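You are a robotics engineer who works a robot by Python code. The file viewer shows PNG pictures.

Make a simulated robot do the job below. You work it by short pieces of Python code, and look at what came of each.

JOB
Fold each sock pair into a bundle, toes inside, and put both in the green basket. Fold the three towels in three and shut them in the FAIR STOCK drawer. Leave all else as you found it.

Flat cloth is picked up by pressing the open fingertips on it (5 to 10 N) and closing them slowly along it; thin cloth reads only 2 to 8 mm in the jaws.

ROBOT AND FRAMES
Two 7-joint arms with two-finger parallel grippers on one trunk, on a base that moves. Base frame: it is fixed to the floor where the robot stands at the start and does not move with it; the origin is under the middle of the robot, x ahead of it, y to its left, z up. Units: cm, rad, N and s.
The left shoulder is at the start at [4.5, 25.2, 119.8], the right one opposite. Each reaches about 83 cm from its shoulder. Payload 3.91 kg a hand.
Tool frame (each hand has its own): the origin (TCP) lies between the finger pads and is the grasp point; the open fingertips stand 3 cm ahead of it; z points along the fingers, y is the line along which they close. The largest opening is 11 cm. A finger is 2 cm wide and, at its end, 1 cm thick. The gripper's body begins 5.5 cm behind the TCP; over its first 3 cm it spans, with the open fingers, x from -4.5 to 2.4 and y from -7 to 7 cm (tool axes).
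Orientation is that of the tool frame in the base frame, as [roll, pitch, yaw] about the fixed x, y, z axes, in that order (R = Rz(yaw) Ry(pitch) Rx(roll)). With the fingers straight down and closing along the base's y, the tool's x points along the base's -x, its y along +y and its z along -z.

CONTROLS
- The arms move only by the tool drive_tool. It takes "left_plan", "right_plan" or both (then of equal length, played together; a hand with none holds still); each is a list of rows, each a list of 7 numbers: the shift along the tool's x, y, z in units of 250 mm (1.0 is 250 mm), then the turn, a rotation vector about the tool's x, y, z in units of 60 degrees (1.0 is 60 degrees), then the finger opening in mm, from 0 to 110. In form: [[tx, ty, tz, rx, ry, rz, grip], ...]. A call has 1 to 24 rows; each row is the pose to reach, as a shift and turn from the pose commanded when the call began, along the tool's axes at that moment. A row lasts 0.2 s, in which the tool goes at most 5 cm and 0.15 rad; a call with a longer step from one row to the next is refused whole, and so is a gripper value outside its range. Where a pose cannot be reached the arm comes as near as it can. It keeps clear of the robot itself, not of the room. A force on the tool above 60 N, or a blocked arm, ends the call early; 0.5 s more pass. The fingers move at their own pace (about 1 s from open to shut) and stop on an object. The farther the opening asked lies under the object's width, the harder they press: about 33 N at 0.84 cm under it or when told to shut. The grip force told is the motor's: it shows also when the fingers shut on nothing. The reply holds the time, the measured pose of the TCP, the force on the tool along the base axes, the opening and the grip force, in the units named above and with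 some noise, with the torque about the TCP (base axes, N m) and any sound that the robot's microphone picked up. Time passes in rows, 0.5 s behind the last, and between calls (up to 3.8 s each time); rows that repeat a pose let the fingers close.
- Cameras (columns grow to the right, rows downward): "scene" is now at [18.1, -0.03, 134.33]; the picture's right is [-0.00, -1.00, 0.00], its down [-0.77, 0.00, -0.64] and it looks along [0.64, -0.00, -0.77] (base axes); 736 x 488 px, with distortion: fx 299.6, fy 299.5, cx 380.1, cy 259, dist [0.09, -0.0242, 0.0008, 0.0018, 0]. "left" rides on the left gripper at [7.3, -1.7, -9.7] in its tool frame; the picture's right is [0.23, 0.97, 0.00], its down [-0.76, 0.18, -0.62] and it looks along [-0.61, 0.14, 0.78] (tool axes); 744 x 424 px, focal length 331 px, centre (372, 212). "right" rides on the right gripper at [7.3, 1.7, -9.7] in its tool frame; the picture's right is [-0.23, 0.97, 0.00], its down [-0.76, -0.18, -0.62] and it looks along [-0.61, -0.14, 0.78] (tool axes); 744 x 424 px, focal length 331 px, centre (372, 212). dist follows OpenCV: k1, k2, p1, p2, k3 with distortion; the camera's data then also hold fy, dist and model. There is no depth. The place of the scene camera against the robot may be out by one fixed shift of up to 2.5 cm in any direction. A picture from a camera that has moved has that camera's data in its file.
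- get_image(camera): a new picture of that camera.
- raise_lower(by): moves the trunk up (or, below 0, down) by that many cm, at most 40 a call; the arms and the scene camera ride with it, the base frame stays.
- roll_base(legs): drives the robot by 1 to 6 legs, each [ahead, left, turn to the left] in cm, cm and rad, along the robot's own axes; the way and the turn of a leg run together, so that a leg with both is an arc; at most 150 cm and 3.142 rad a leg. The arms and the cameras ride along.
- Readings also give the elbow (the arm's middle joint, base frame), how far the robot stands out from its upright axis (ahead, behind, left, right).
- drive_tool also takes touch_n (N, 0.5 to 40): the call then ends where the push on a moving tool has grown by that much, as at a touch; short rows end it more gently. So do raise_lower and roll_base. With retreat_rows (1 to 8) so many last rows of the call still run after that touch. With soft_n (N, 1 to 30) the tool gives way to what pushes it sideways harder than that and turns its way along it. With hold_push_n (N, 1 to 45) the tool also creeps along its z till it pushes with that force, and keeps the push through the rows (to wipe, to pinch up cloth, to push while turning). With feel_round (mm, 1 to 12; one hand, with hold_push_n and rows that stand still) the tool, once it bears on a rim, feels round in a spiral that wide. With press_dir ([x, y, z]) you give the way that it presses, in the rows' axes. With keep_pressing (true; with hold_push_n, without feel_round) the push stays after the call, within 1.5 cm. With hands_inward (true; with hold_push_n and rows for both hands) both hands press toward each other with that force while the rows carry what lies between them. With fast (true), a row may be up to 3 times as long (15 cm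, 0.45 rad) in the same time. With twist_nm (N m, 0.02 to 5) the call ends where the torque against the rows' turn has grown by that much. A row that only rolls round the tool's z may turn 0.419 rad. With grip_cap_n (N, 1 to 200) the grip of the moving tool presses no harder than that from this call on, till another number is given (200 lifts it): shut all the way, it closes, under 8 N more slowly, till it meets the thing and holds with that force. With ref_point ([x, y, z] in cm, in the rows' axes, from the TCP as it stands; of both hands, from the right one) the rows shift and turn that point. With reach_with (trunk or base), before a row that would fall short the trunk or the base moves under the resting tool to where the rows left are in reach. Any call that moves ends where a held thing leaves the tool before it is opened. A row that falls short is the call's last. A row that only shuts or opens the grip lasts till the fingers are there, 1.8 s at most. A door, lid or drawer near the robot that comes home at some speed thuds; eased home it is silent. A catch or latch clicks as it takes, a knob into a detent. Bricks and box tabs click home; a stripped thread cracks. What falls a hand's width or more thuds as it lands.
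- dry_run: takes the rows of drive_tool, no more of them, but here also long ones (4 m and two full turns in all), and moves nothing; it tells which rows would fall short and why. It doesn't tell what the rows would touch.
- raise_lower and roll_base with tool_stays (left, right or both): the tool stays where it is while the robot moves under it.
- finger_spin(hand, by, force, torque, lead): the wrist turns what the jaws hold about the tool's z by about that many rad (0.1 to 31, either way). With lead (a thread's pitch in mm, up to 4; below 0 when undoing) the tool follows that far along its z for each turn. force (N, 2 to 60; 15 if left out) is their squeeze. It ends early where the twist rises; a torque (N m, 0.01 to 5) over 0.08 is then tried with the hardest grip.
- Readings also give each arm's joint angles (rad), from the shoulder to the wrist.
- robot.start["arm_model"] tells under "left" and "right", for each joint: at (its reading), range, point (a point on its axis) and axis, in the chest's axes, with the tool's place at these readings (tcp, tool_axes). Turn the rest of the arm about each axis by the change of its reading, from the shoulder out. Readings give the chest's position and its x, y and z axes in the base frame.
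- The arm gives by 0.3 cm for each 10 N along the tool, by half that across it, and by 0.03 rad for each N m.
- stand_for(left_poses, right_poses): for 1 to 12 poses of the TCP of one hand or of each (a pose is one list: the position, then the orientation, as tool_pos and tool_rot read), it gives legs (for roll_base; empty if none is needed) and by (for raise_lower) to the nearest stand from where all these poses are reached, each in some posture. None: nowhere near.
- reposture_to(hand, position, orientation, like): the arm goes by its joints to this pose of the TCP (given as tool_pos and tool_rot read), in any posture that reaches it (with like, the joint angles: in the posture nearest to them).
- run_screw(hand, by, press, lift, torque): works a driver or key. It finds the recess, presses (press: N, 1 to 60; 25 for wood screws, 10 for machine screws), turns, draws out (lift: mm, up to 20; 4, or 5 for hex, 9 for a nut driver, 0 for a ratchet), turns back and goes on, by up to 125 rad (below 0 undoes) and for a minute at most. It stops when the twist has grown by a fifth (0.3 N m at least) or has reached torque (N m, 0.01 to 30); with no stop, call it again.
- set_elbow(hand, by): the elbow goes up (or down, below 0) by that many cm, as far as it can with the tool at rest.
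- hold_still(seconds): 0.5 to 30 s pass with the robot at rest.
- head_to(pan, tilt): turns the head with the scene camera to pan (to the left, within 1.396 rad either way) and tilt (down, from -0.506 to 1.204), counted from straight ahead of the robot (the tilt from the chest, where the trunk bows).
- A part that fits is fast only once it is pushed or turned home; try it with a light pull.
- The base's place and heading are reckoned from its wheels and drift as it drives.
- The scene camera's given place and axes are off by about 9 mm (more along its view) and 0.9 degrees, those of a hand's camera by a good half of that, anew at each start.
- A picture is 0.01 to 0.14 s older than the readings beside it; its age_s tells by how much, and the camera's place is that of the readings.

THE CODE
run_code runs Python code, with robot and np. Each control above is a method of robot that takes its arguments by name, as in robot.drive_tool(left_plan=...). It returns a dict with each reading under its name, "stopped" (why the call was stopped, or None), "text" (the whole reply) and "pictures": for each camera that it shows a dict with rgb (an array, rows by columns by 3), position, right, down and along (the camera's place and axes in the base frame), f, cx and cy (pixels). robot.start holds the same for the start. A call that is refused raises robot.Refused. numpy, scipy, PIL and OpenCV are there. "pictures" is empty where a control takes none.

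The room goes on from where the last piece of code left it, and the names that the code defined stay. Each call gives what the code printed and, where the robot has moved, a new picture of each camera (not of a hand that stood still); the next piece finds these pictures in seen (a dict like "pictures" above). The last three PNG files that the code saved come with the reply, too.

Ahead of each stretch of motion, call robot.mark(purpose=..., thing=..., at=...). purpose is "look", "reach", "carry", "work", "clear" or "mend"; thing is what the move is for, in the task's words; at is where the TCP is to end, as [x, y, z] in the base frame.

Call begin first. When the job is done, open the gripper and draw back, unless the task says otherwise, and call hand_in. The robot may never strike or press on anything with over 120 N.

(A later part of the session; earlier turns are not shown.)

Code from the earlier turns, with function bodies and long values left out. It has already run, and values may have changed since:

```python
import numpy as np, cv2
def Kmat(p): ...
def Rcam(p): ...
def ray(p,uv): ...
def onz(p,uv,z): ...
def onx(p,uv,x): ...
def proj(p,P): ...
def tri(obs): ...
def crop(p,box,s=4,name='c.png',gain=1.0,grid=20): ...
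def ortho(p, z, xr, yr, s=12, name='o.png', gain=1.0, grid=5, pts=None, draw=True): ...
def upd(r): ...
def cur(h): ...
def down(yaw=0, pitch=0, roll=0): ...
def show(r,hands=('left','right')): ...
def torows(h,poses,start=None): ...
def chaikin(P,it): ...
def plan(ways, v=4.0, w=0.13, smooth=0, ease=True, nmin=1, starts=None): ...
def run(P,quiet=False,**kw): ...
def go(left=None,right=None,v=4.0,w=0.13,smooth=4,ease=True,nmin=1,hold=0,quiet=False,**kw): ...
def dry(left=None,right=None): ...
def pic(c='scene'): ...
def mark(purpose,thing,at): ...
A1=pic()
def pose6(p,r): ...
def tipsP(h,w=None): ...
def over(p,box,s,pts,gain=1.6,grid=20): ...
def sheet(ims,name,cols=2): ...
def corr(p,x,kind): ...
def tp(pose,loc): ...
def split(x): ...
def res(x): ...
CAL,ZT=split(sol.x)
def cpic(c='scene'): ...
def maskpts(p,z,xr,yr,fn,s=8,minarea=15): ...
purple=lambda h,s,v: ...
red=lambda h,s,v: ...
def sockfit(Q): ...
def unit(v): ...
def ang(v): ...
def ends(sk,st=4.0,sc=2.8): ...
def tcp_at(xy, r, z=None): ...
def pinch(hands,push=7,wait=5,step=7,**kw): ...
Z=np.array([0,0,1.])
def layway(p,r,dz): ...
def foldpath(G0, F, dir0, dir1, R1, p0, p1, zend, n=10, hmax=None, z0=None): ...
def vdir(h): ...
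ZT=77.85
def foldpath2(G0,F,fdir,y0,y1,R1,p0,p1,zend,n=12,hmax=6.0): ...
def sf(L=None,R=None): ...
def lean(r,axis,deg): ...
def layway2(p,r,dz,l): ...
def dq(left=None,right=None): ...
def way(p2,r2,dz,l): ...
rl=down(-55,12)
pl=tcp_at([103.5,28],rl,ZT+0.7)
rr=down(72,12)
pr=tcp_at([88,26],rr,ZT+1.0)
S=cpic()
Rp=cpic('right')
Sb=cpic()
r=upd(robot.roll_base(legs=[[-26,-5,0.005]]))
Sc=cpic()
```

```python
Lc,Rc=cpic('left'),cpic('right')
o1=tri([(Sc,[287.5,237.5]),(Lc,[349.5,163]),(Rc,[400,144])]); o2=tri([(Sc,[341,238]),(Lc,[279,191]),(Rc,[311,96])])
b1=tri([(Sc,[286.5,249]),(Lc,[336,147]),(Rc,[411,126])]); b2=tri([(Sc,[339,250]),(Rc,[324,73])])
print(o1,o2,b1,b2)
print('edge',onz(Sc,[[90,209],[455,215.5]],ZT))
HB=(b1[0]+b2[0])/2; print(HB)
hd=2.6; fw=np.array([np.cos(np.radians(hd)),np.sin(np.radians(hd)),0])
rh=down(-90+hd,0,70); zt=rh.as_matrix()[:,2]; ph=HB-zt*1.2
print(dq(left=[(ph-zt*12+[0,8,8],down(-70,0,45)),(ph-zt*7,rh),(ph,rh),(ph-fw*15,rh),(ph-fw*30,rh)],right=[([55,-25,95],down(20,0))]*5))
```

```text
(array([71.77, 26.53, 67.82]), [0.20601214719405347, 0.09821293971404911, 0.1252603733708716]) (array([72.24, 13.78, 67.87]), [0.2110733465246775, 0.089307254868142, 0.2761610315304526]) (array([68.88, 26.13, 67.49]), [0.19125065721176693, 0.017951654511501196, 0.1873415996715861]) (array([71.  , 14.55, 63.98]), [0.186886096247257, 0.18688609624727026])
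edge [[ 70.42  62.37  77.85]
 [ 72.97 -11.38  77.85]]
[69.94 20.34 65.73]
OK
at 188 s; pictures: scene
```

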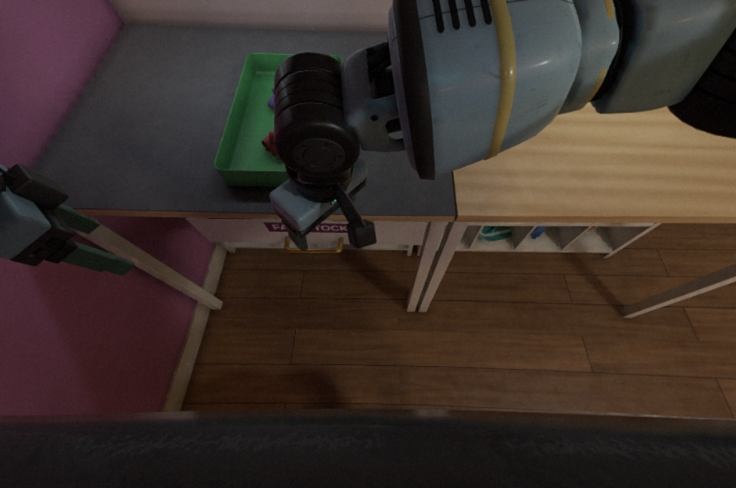

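```python
HB=np.array([68.85,20.1,67.7]); hd=2.1; fw=np.array([np.cos(np.radians(hd)),np.sin(np.radians(hd)),0])
rh=down(-90+hd,0,70); zt=rh.as_matrix()[:,2]; ph=HB-zt*1.4
mark('reach','FAIR STOCK drawer',ph)
r=go(left=[(ph-zt*14+[0,8,9],down(-70,0,45),55),(ph-zt*6,rh,40)],right=[([57,-16,95],down(30,8),60),([56,-26,95],down(20,5),60)],v=4.5,smooth=6)
Lp=cpic('left'); over(Lp,(0,0,744,424),1.8,proj(Lp,[HB,HB+[-.2,5,0],HB+[.2,-5,0],o1[0],o2[0]]),1.6,50).save('c.png')
```

```text
t 191.2 stopped: None base [19.36, 3.08, 0.046] chest [21.85, 3.28, 120.57]
  left [61.81, 19.84, 70.26] z [ 0.94  0.03 -0.34] y [0.34 0.01 0.94] F [0.1, 0.0, -0.1] w 3.89 g 0.2 elb [44.72, 41.3, 98.21]
  right [55.95, -26.03, 94.97] z [ 0.08  0.03 -1.  ] y [-0.34  0.94  0.  ] F [0.0, 0.4, 0.5] w 6.05 g 0.1 elb [38.51, -52.3, 120.59]
  | left joints allow a turn about the tool's z of: [4.014, -3.316] | right joints allow a turn about the tool's z of: [2.094, -3.665]
at 191 s; pictures: scene, right, left, c.png
```

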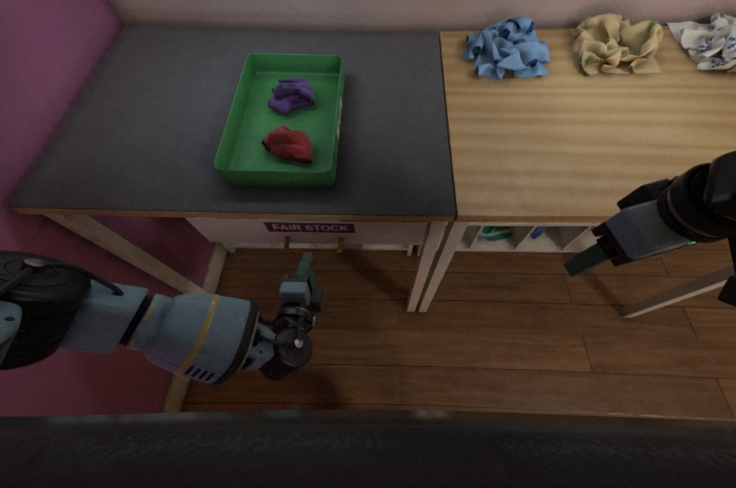

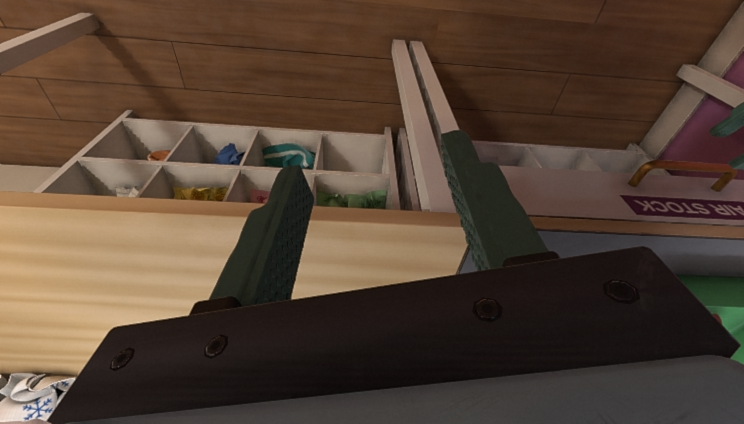

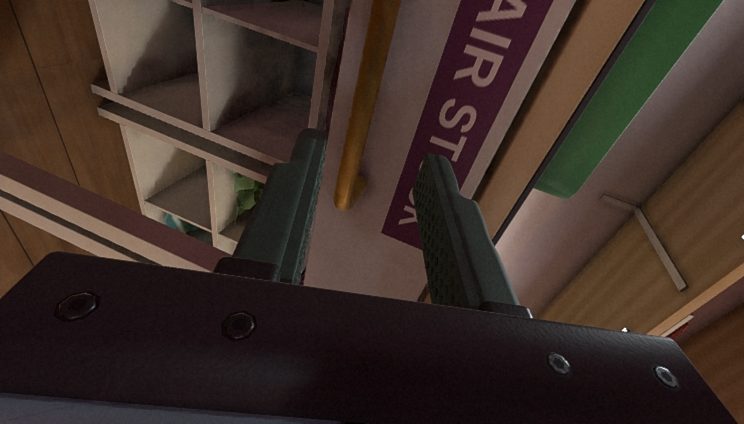

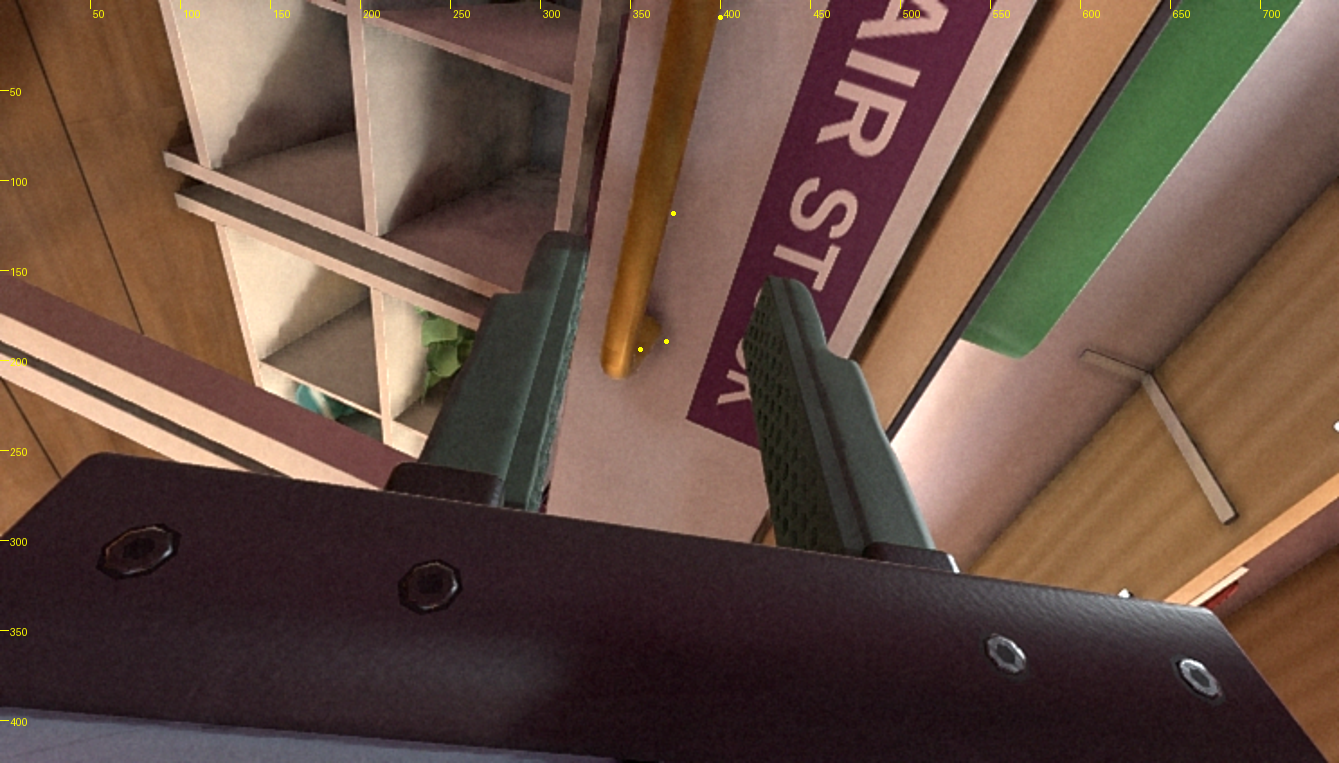

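```python
HB=np.array([68.7,20.1,67.0]); ph=HB-zt*1.5
r=go(left=[(ph,rh,36)],v=2,touch_n=8)
r=go(left=[(None,None,0)],hold=1,grip_cap_n=200)
mark('work','FAIR STOCK drawer',ph-fw*22)
p,q=cur('left')
r=go(left=[(p-fw*22,q)],v=1.6,soft_n=6)
```

```text
t 194.2 stopped: None base [19.36, 3.08, 0.046] chest [21.85, 3.26, 120.57]
  left [67.27, 20.08, 67.51] z [ 0.94  0.03 -0.34] y [0.34 0.01 0.94] F [0.1, -0.1, 0.1] w 3.61 g 0.0 elb [45.52, 38.78, 97.68]
  | left joints allow a turn about the tool's z of: [4.014, -2.618]
t 194.9 stopped: None base [19.36, 3.08, 0.046] chest [21.83, 3.24, 120.58]
  left [67.39, 20.04, 67.71] z [ 0.94  0.03 -0.34] y [0.34 0.01 0.94] F [1.0, 0.0, 5.0] w 1.18 g 33.5 elb [45.51, 38.79, 97.8]
  | left joints allow a turn about the tool's z of: [4.014, -2.618]
t 198.4 stopped: None base [19.36, 3.08, 0.046] chest [21.9, 3.27, 120.57]
  left [45.8, 19.29, 67.72] z [ 0.94  0.04 -0.34] y [0.34 0.   0.94] F [7.1, 3.1, 3.0] w 1.18 g 33.2 elb [36.9, 41.58, 92.71]
  | left joints allow a turn about the tool's z of: [3.84, -2.618]
at 198 s; pictures: scene, left
```

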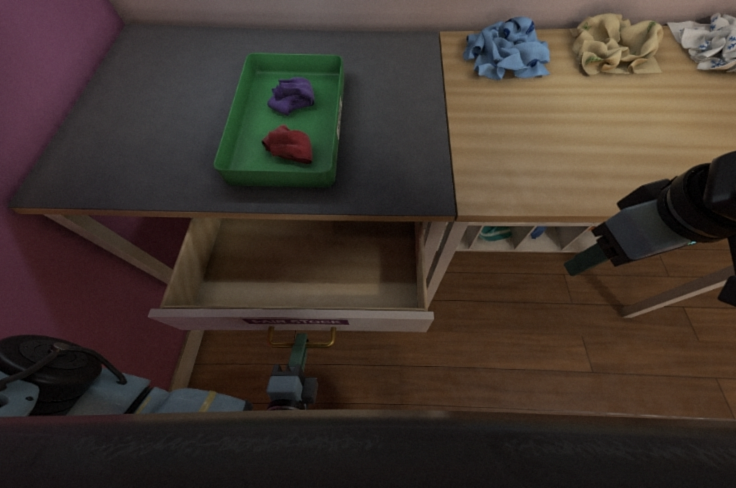

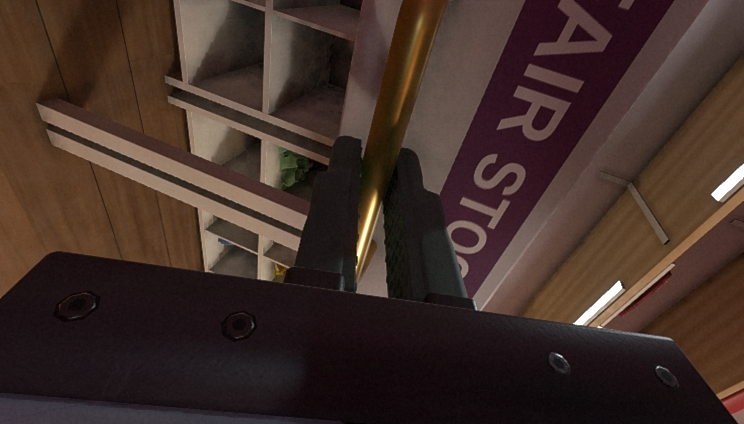

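```python
p,q=cur('left'); print(dq(left=[(p-fw*6,q),(p-fw*10,q),(p-fw*13,q),(p-fw*19+Z*2,q)]))
mark('work','FAIR STOCK drawer',p-fw*11)
r=go(left=[(p-fw*11,q)],v=1.0,touch_n=9)
S=cpic(); ortho(S,64.5,(25,85),(-20,60),15,'c.png',1.8); ortho(S,74.5,(25,85),(-20,60),15,'c2.png',1.8)
```

```text
left: row 2, 3, 4 (row 2: the arm would meet the robot's body; short by 1.0 cm and 0.0 rad
t 202.4 stopped: None base [19.36, 3.07, 0.046] chest [21.88, 3.26, 120.61]
  left [36.73, 19.03, 67.73] z [ 0.94  0.04 -0.34] y [0.34 0.   0.94] F [6.8, 1.9, -0.6] w 1.18 g 33.3 elb [27.49, 43.21, 90.28]
  | left hand out of reach, approached as far as the arm can: row 10 (row 10: the arm would meet the robot's body; short by 0.5 cm and 0.0 rad) | left joints allow a turn about the tool's z of: [3.665, -2.443]
at 202 s; pictures: scene, left, c.png, c2.png
```

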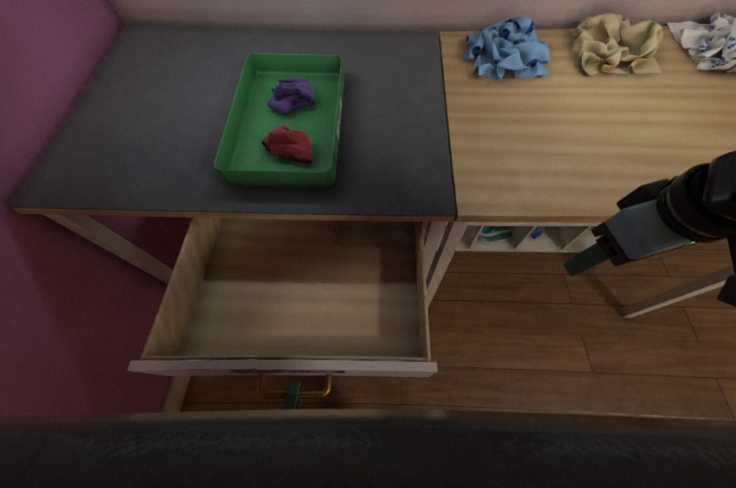

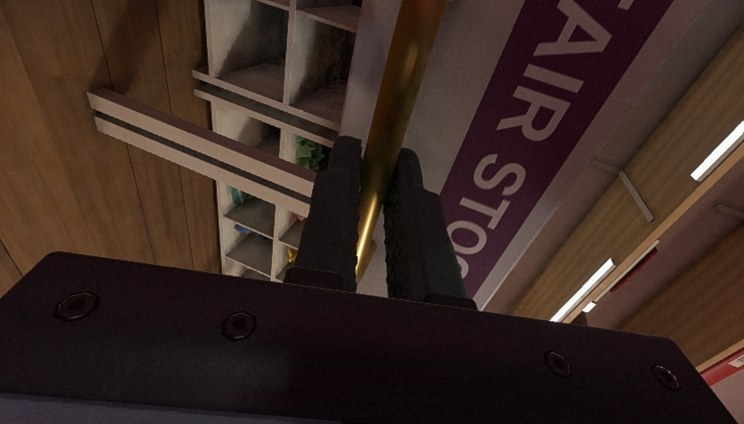

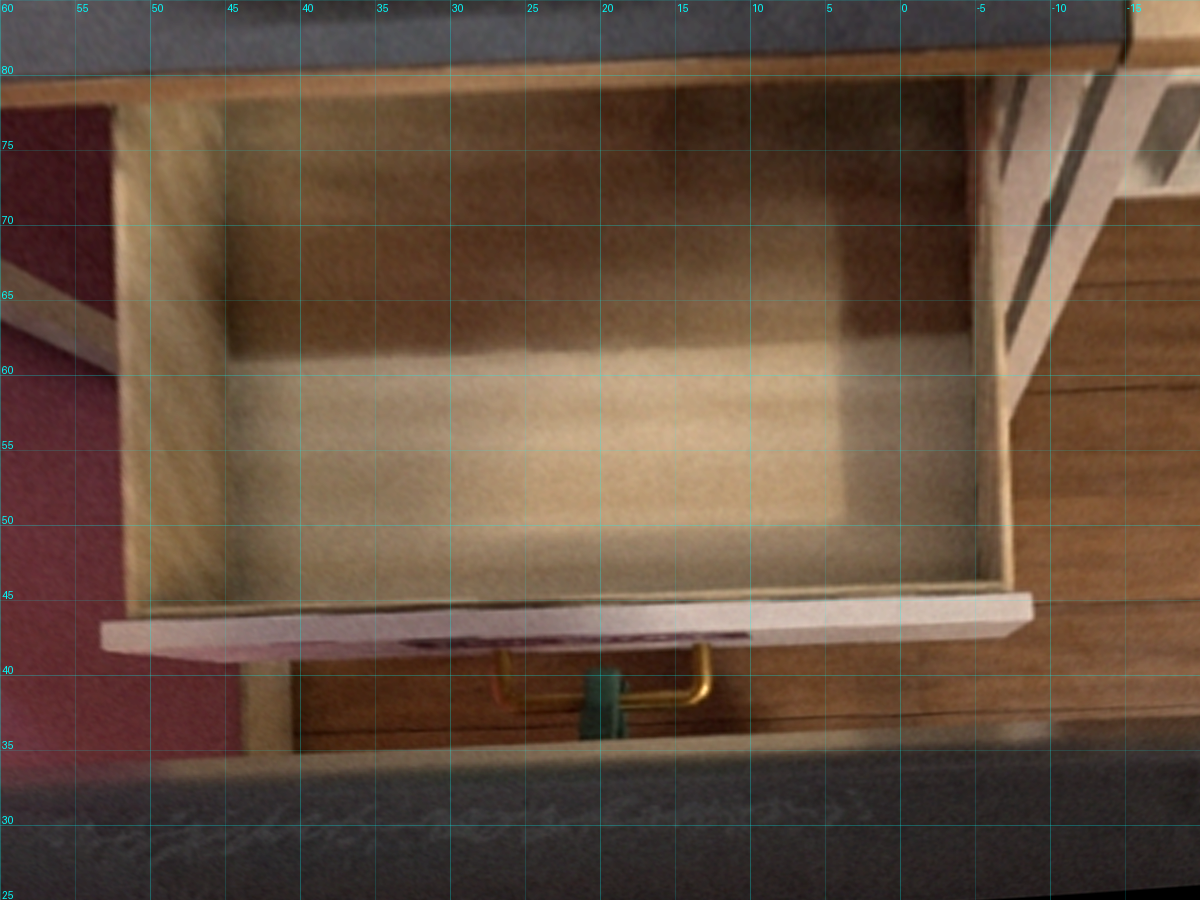

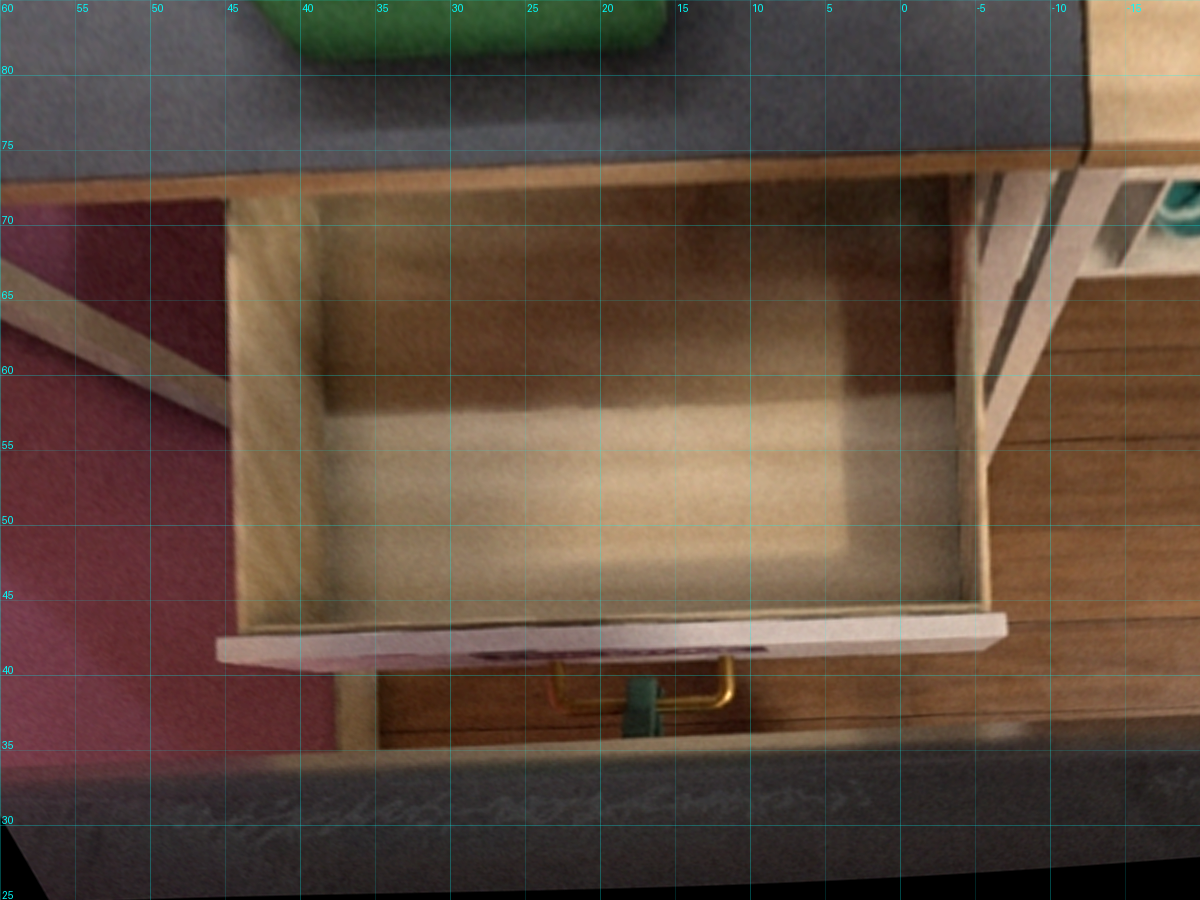

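```python
p,q=cur('left')
W=[(p-zt*1.5+[0,.5,0],down(-97,0,68),42),(p-zt*4+[0,2,.3],down(-108,0,64),42),(p-zt*5+[0,6,9],down(-95,0,45),50),([52,31,95],down(-20,5),60)]
t=dq(left=W); print(t)
if t=='OK':
    mark('clear','FAIR STOCK drawer',[52,31,95])
    r=go(left=[(None,None,42)],quiet=True)
    r=go(left=W,v=4,smooth=3)
```

```text
left: row 4 (row 4: joint 4 at its end (1 is at the shoulder); short by 23.6 cm and 1.309 rad
at 202 s; pictures: scene
```

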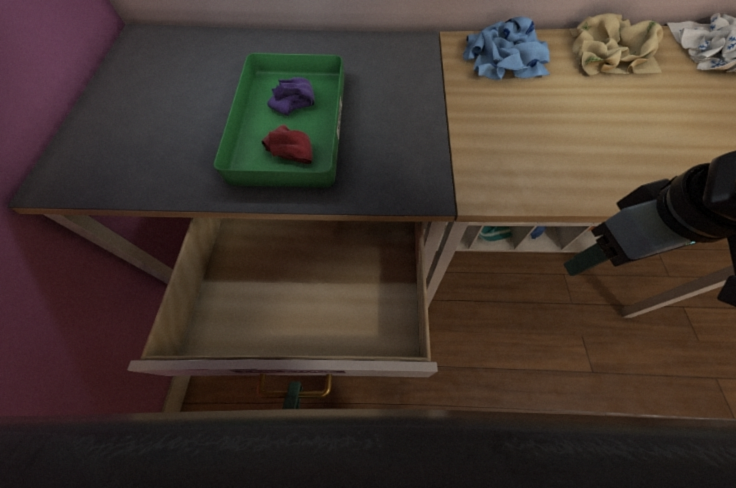

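```python
W=[(p-zt*1.5+[0,.5,0],down(-97,0,68),42),(p-zt*4+[0,2,.3],down(-108,0,64),42),([34,26,80],down(-95,0,35),50),([45,29,83],down(-65,0,12),55),([56,32,95],down(-20,5),60)]
t=dq(left=W); print(t)
if t=='OK':
    mark('clear','FAIR STOCK drawer',[56,32,95])
    r=go(left=[(None,None,42)],quiet=True)
    r=go(left=W,v=4,smooth=3); print(r['stands out'])
```

```text
left: row 3, 4, 5 (row 3: joint 4 at its end (1 is at the shoulder); short by 0.9 cm and 0.035 rad
at 202 s; pictures: scene
```

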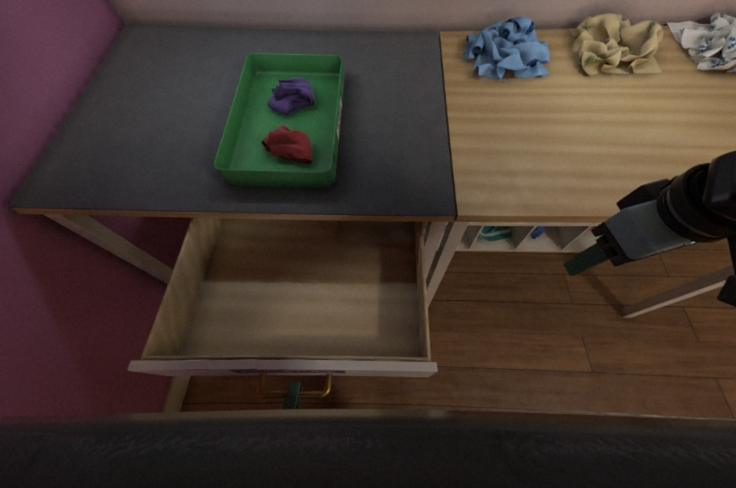

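```python
W=[(p-zt*1.5+[0,.5,0],down(-97,0,68),42),(p-zt*4+[0,2,.3],down(-108,0,66),42),([34,25,81],down(-100,0,66),42),([50,28,82],down(-85,0,55),50),([57,31,86],down(-55,0,25),55),([57,32,95],down(-20,5),60)]
t=dq(left=W); print(t)
if t=='OK':
    mark('clear','FAIR STOCK drawer',[57,32,95])
    r=go(left=[(None,None,42)],quiet=True)
    r=go(left=W,v=4.2,smooth=3); print(r['stands out'])
```

```text
OK
t 208.4 stopped: None base [19.36, 3.08, 0.046] chest [21.82, 3.27, 120.68]
  left [56.7, 32.08, 94.78] z [ 0.08 -0.04 -1.  ] y [ 0.34  0.94 -0.01] F [0.0, -0.1, -0.1] w 5.96 g 0.0 elb [36.69, 57.4, 110.71]
  | left joints allow a turn about the tool's z of: [3.665, -2.443]
[43.0, 28.0, 61.0, 63.0]
at 208 s; pictures: scene, left
```

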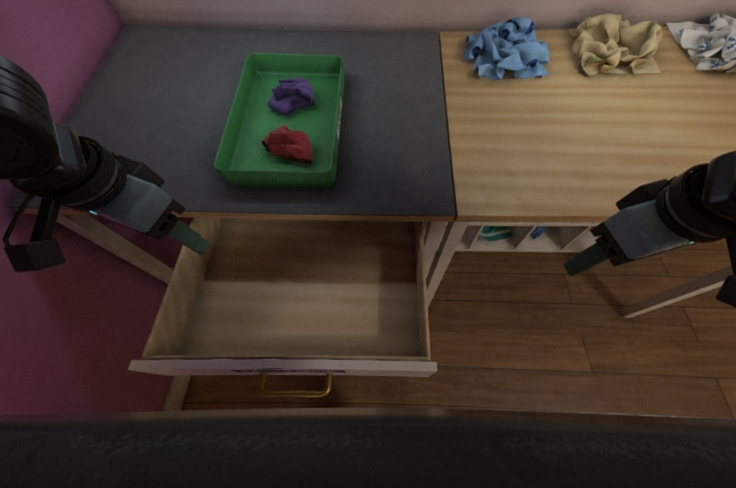

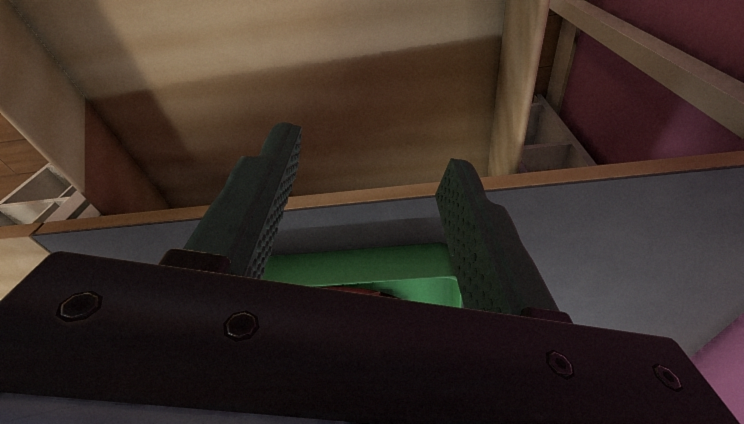

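```python
mark('reach','towels',[117,-45,90])
r=upd(robot.roll_base(legs=[[1,-38,-0.005],[34,-19,0]])); show(r); print(r['stands out'])
S=cpic(); ortho(S,ZT+.3,(68,145),(-105,0),13,'c.png',1.3)
```

```text
t 214.8 stopped: None base [55.64, -51.19, 0.039] chest [58.3, -51.39, 120.67]
  left [93.15, -22.52, 94.81] z [ 0.08 -0.04 -1.  ] y [ 0.34  0.94 -0.01] F [0.0, 0.2, 0.0] w 5.96 g 0.1 elb [72.99, 2.8, 110.71]
  right [92.43, -80.62, 94.95] z [ 0.08  0.03 -1.  ] y [-0.35  0.94  0.  ] F [0.0, -0.2, 0.1] w 6.05 g 0.1 elb [75.01, -106.9, 120.7]
[43.0, 28.0, 61.0, 63.0]
at 215 s; pictures: scene, right, left, c.png
```

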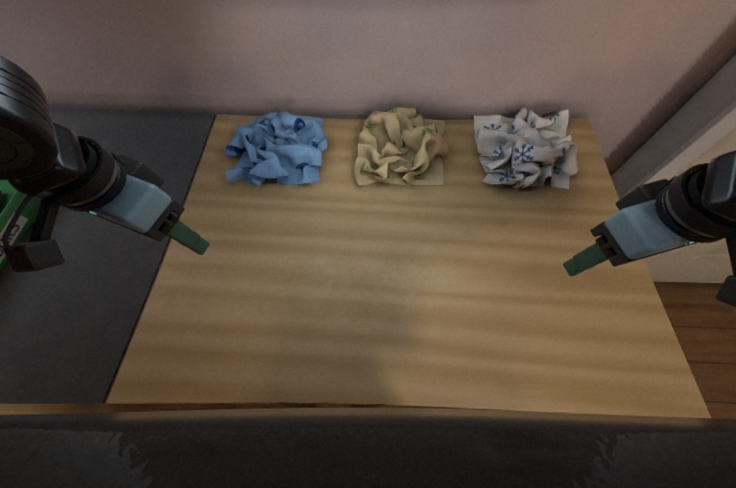

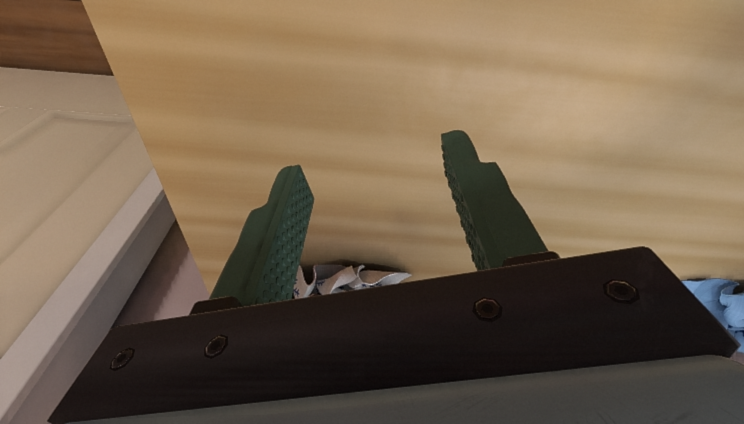

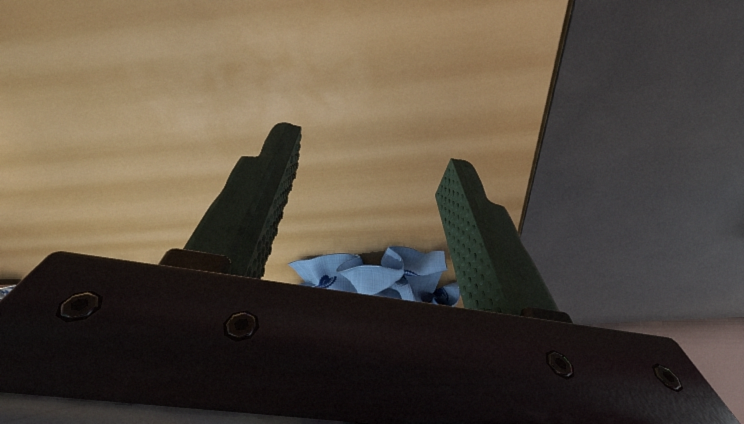

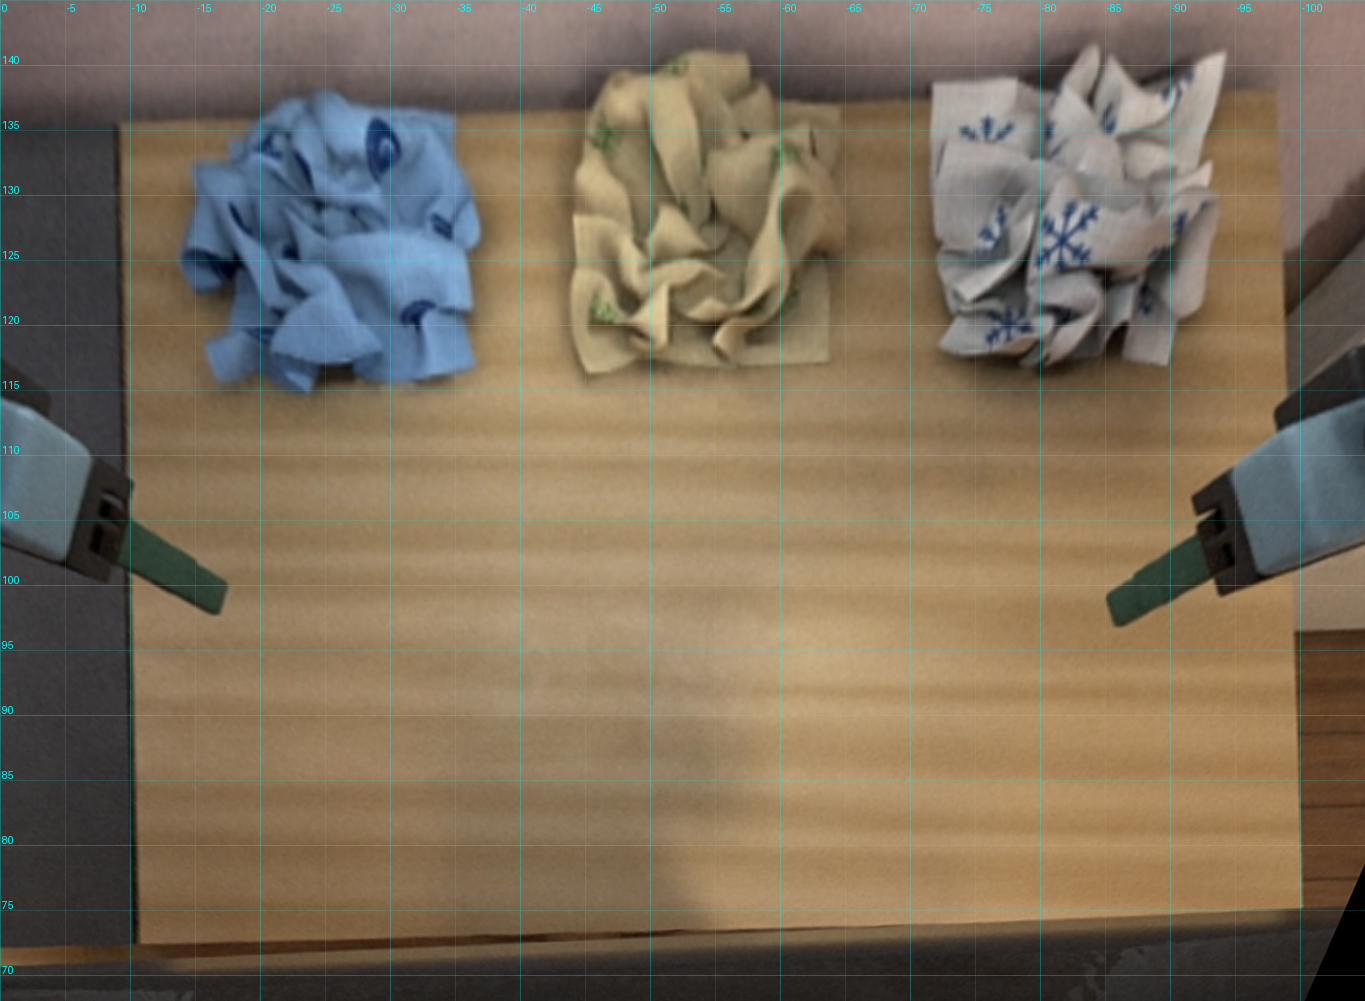

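```python
A1c=corr(A1,CAL['scene'],'scene')
for x in (108,112,116,120): print('shelf front if x',x,onx(A1c,[[0,29],[150,19],[360,2]],x).round(0).tolist())
print('bracket foot',onx(A1c,[72,52],137))
cl=np.array([118.6,-47.0]); cr=np.array([119.3,-61.5])
for yw,pt in((35,30),(25,35),(35,40)):
    rl,rr=down(2-yw,pt),down(2+yw,pt); pl,pr=tcp_at(cl,rl),tcp_at(cr,rr)
    print(yw,pt,dq(left=[(pl+[-4,3,6],rl),(pl,rl)],right=[(pr+[-4,-3,6],rr),(pr,rr)])); sf([(pl,rl)],[(pr,rr)])
crop(S,(340,95,460,200),10,'c.png',1.4,10)
```

```text
shelf front if x 108 [[108.0, 4.0, 122.0], [108.0, -19.0, 122.0], [108.0, -69.0, 122.0]]
shelf front if x 112 [[112.0, 4.0, 121.0], [112.0, -19.0, 121.0], [112.0, -72.0, 121.0]]
shelf front if x 116 [[116.0, 5.0, 121.0], [116.0, -20.0, 120.0], [116.0, -74.0, 120.0]]
shelf front if x 120 [[120.0, 5.0, 120.0], [120.0, -20.0, 120.0], [120.0, -77.0, 120.0]]
bracket foot [137.    -2.47 112.49]
35 30 OK
legs: [] by: -10.0
25 35 OK
legs: [] by: -10.0
35 40 OK
legs: [] by: -10.0
at 215 s; pictures: scene, c.png
```

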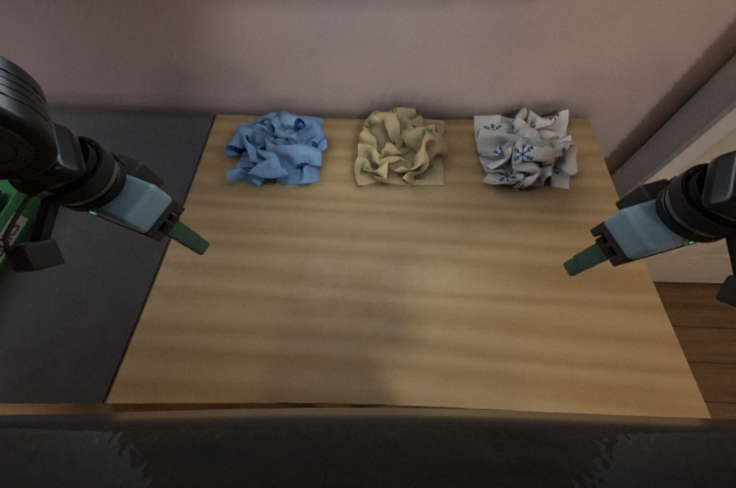

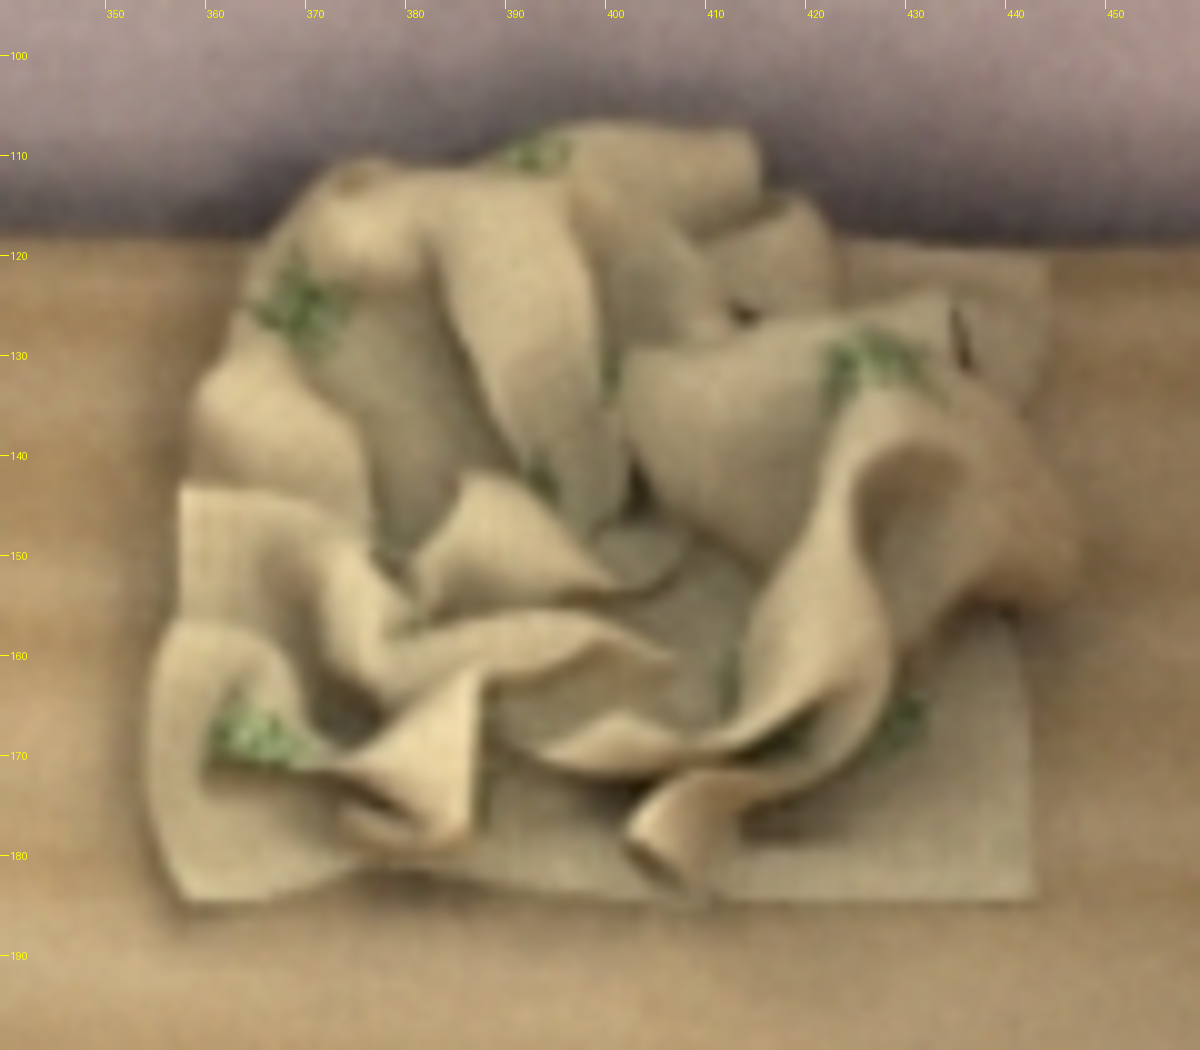

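```python
c=onx(Lp,[638,207],135.5); print('bracket corner',c, onx(Lp,[604,197],135.5))
print('front edge',onz(Lp,[[648,338],[744,268],[685,290]],c[2]+0.5))
rl,rr=down(2-35,30),down(2+35,30); pl,pr=tcp_at(cl,rl),tcp_at(cr,rr)
mark('reach','beige towel',pl)
r=go(left=[(pl+[-6,4,9],rl,42),(pl+[-1.5,1,4],rl,36)],right=[(pr+[-6,-4,9],rr,42),(pr+[-1.5,-1,4],rr,36)],v=4.2)
Lq,Rq=cpic('left'),cpic('right')
def fing(p,r,w): return [p+r.apply([sx,sy*w/2,3]) for sy in(-1,1) for sx in(-1,1)]
sheet([over(Lq,(150,0,600,300),2.5,proj(Lq,[[*cl,ZT+.2]]+fing(pl,rl,3.6)),1.3,50),over(Rq,(150,0,600,300),2.5,proj(Rq,[[*cr,ZT+.2]]+fing(pr,rr,3.6)),1.3,50)],'c.png',1)
```

```text
bracket corner [135.5   -3.17 118.22] [135.5   -3.74 110.68]
front edge [[105.82 -14.93 118.72]
 [105.25   4.44 118.72]
 [108.93  -4.59 118.72]]
t 217.3 stopped: None base [55.66, -51.21, 0.039] chest [58.25, -51.37, 120.69]
  left [115.75, -45.18, 84.98] z [ 0.42 -0.28 -0.87] y [ 0.55  0.84 -0.  ] F [0.0, 0.1, 0.1] w 3.78 g 0.2 elb [86.4, -17.82, 102.6]
  right [116.64, -63.35, 85.04] z [ 0.4   0.3  -0.87] y [-0.6  0.8 -0. ] F [0.1, 0.0, 0.8] w 3.47 g 0.1 elb [90.91, -90.61, 114.0]
  | left joints allow a turn about the tool's z of: [3.84, -3.316] | right joints allow a turn about the tool's z of: [3.665, -3.84]
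at 217 s; pictures: scene, right, left, c.png
```

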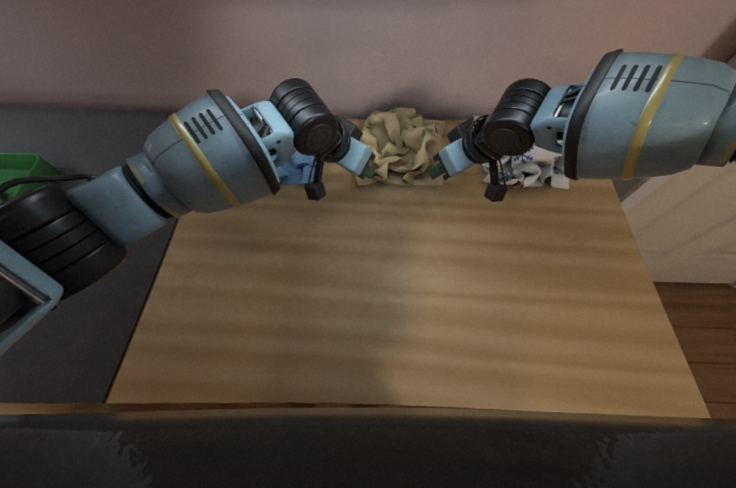

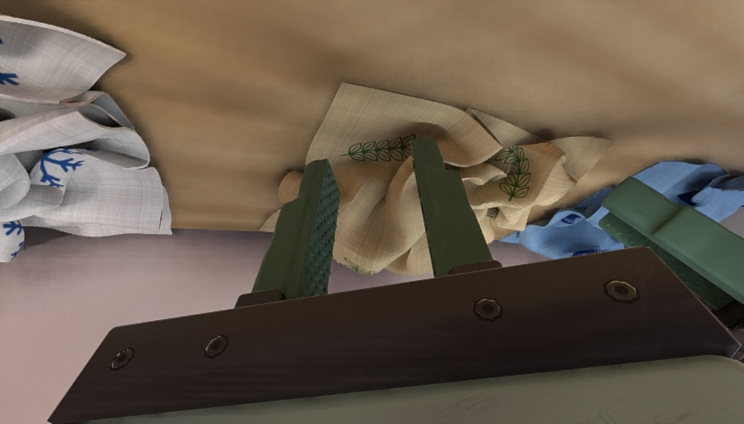

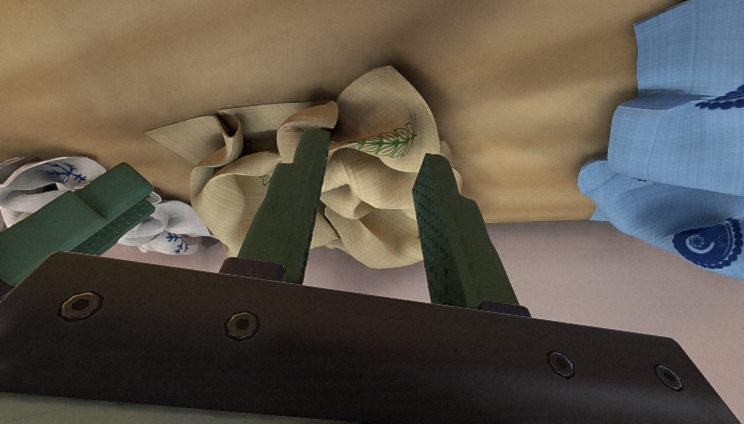

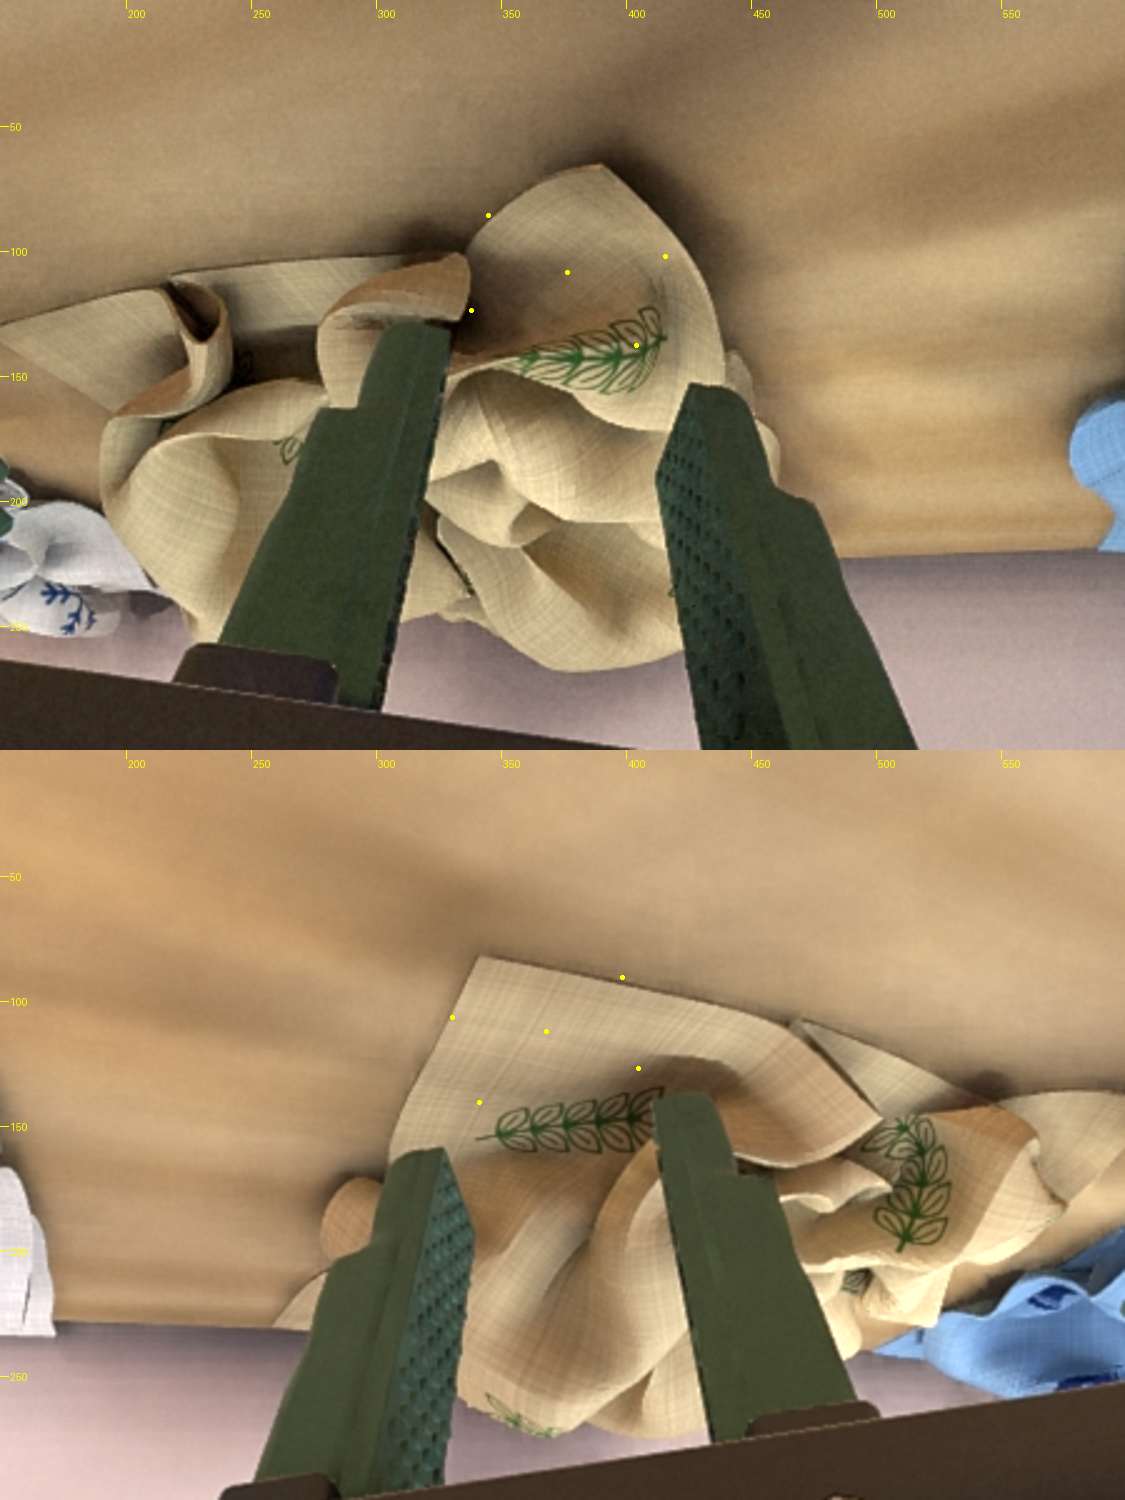

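```python
print('cornerL',tri([(Lq,[390,65]),(S,[358,184.3]),(Rq,[611,141])]))
print('cornerR',tri([(Lq,[144,132]),(S,[443,184.3]),(Rq,[341,82])]))
print('loop',tri([(Lq,[334,101]),(S,[386,178]),(Rq,[550,142])]))
print('loop top',tri([(Lq,[335,127]),(S,[387.5,162]),(Rq,[566,156])]))
print(np.array(fing(pl,rl,3.6)),np.array(fing(pr,rr,3.6)))
```

```text
cornerL (array([115.9 , -45.23,  78.71]), [0.28357858890960447, 0.016576274462925443, 0.2681155280018202])
cornerR (array([117.51, -63.72,  77.9 ]), [0.21560829401188714, 0.12148689215286777, 0.27739745491911133])
loop (array([117.72, -49.97,  78.48]), [1.0837009014679062, 1.3181920166999663, 0.6335484030992095])
loop top (array([118.16, -49.89,  80.47]), [1.511514427950253, 2.487546931120443, 1.3354884414067802])
[[118.35 -48.98  78.85]
 [116.89 -48.04  77.85]
 [120.31 -45.96  78.85]
 [118.85 -45.02  77.85]] [[121.07 -62.42  78.85]
 [119.69 -63.46  77.85]
 [118.91 -59.54  78.85]
 [117.53 -60.58  77.85]]
at 217 s; pictures: none, as the robot has not moved
```

```python
cl=np.array([118.5,-46.8]); cr=np.array([119.8,-61.4]); pl,pr=tcp_at(cl,rl),tcp_at(cr,rr)
r=go(left=[(pl+Z*0.5,rl,34)],right=[(pr+Z*0.8,rr,34)],v=1.6,quiet=True)
r=pinch(['left','right'],push=7,wait=3,step=5,press_dir=vdir('left'))
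Lq,Rq=cpic('left'),cpic('right')
sheet([over(Lq,(220,50,520,260),3.5,[],1.4,50),over(Rq,(220,50,520,260),3.5,[],1.4,50)],'c.png',1)
```

```text
t 225.5 stopped: None base [55.66, -51.21, 0.039] chest [58.18, -51.36, 120.65]
  left [117.35, -45.95, 80.85] z [ 0.42 -0.27 -0.87] y [0.54 0.84 0.  ] F [-1.0, 1.3, 7.2] w 0.42 g 3.2 elb [86.4, -20.71, 101.5]
  right [118.59, -62.31, 81.5] z [ 0.4   0.31 -0.86] y [-0.6   0.8   0.01] F [-0.2, 0.5, 7.6] w 0.0 g 25.8 elb [91.52, -87.79, 111.59]
  | left joints allow a turn about the tool's z of: [3.665, -3.316] | right joints allow a turn about the tool's z of: [2.793, -3.491]
at 226 s; pictures: scene, right, left, c.png
```

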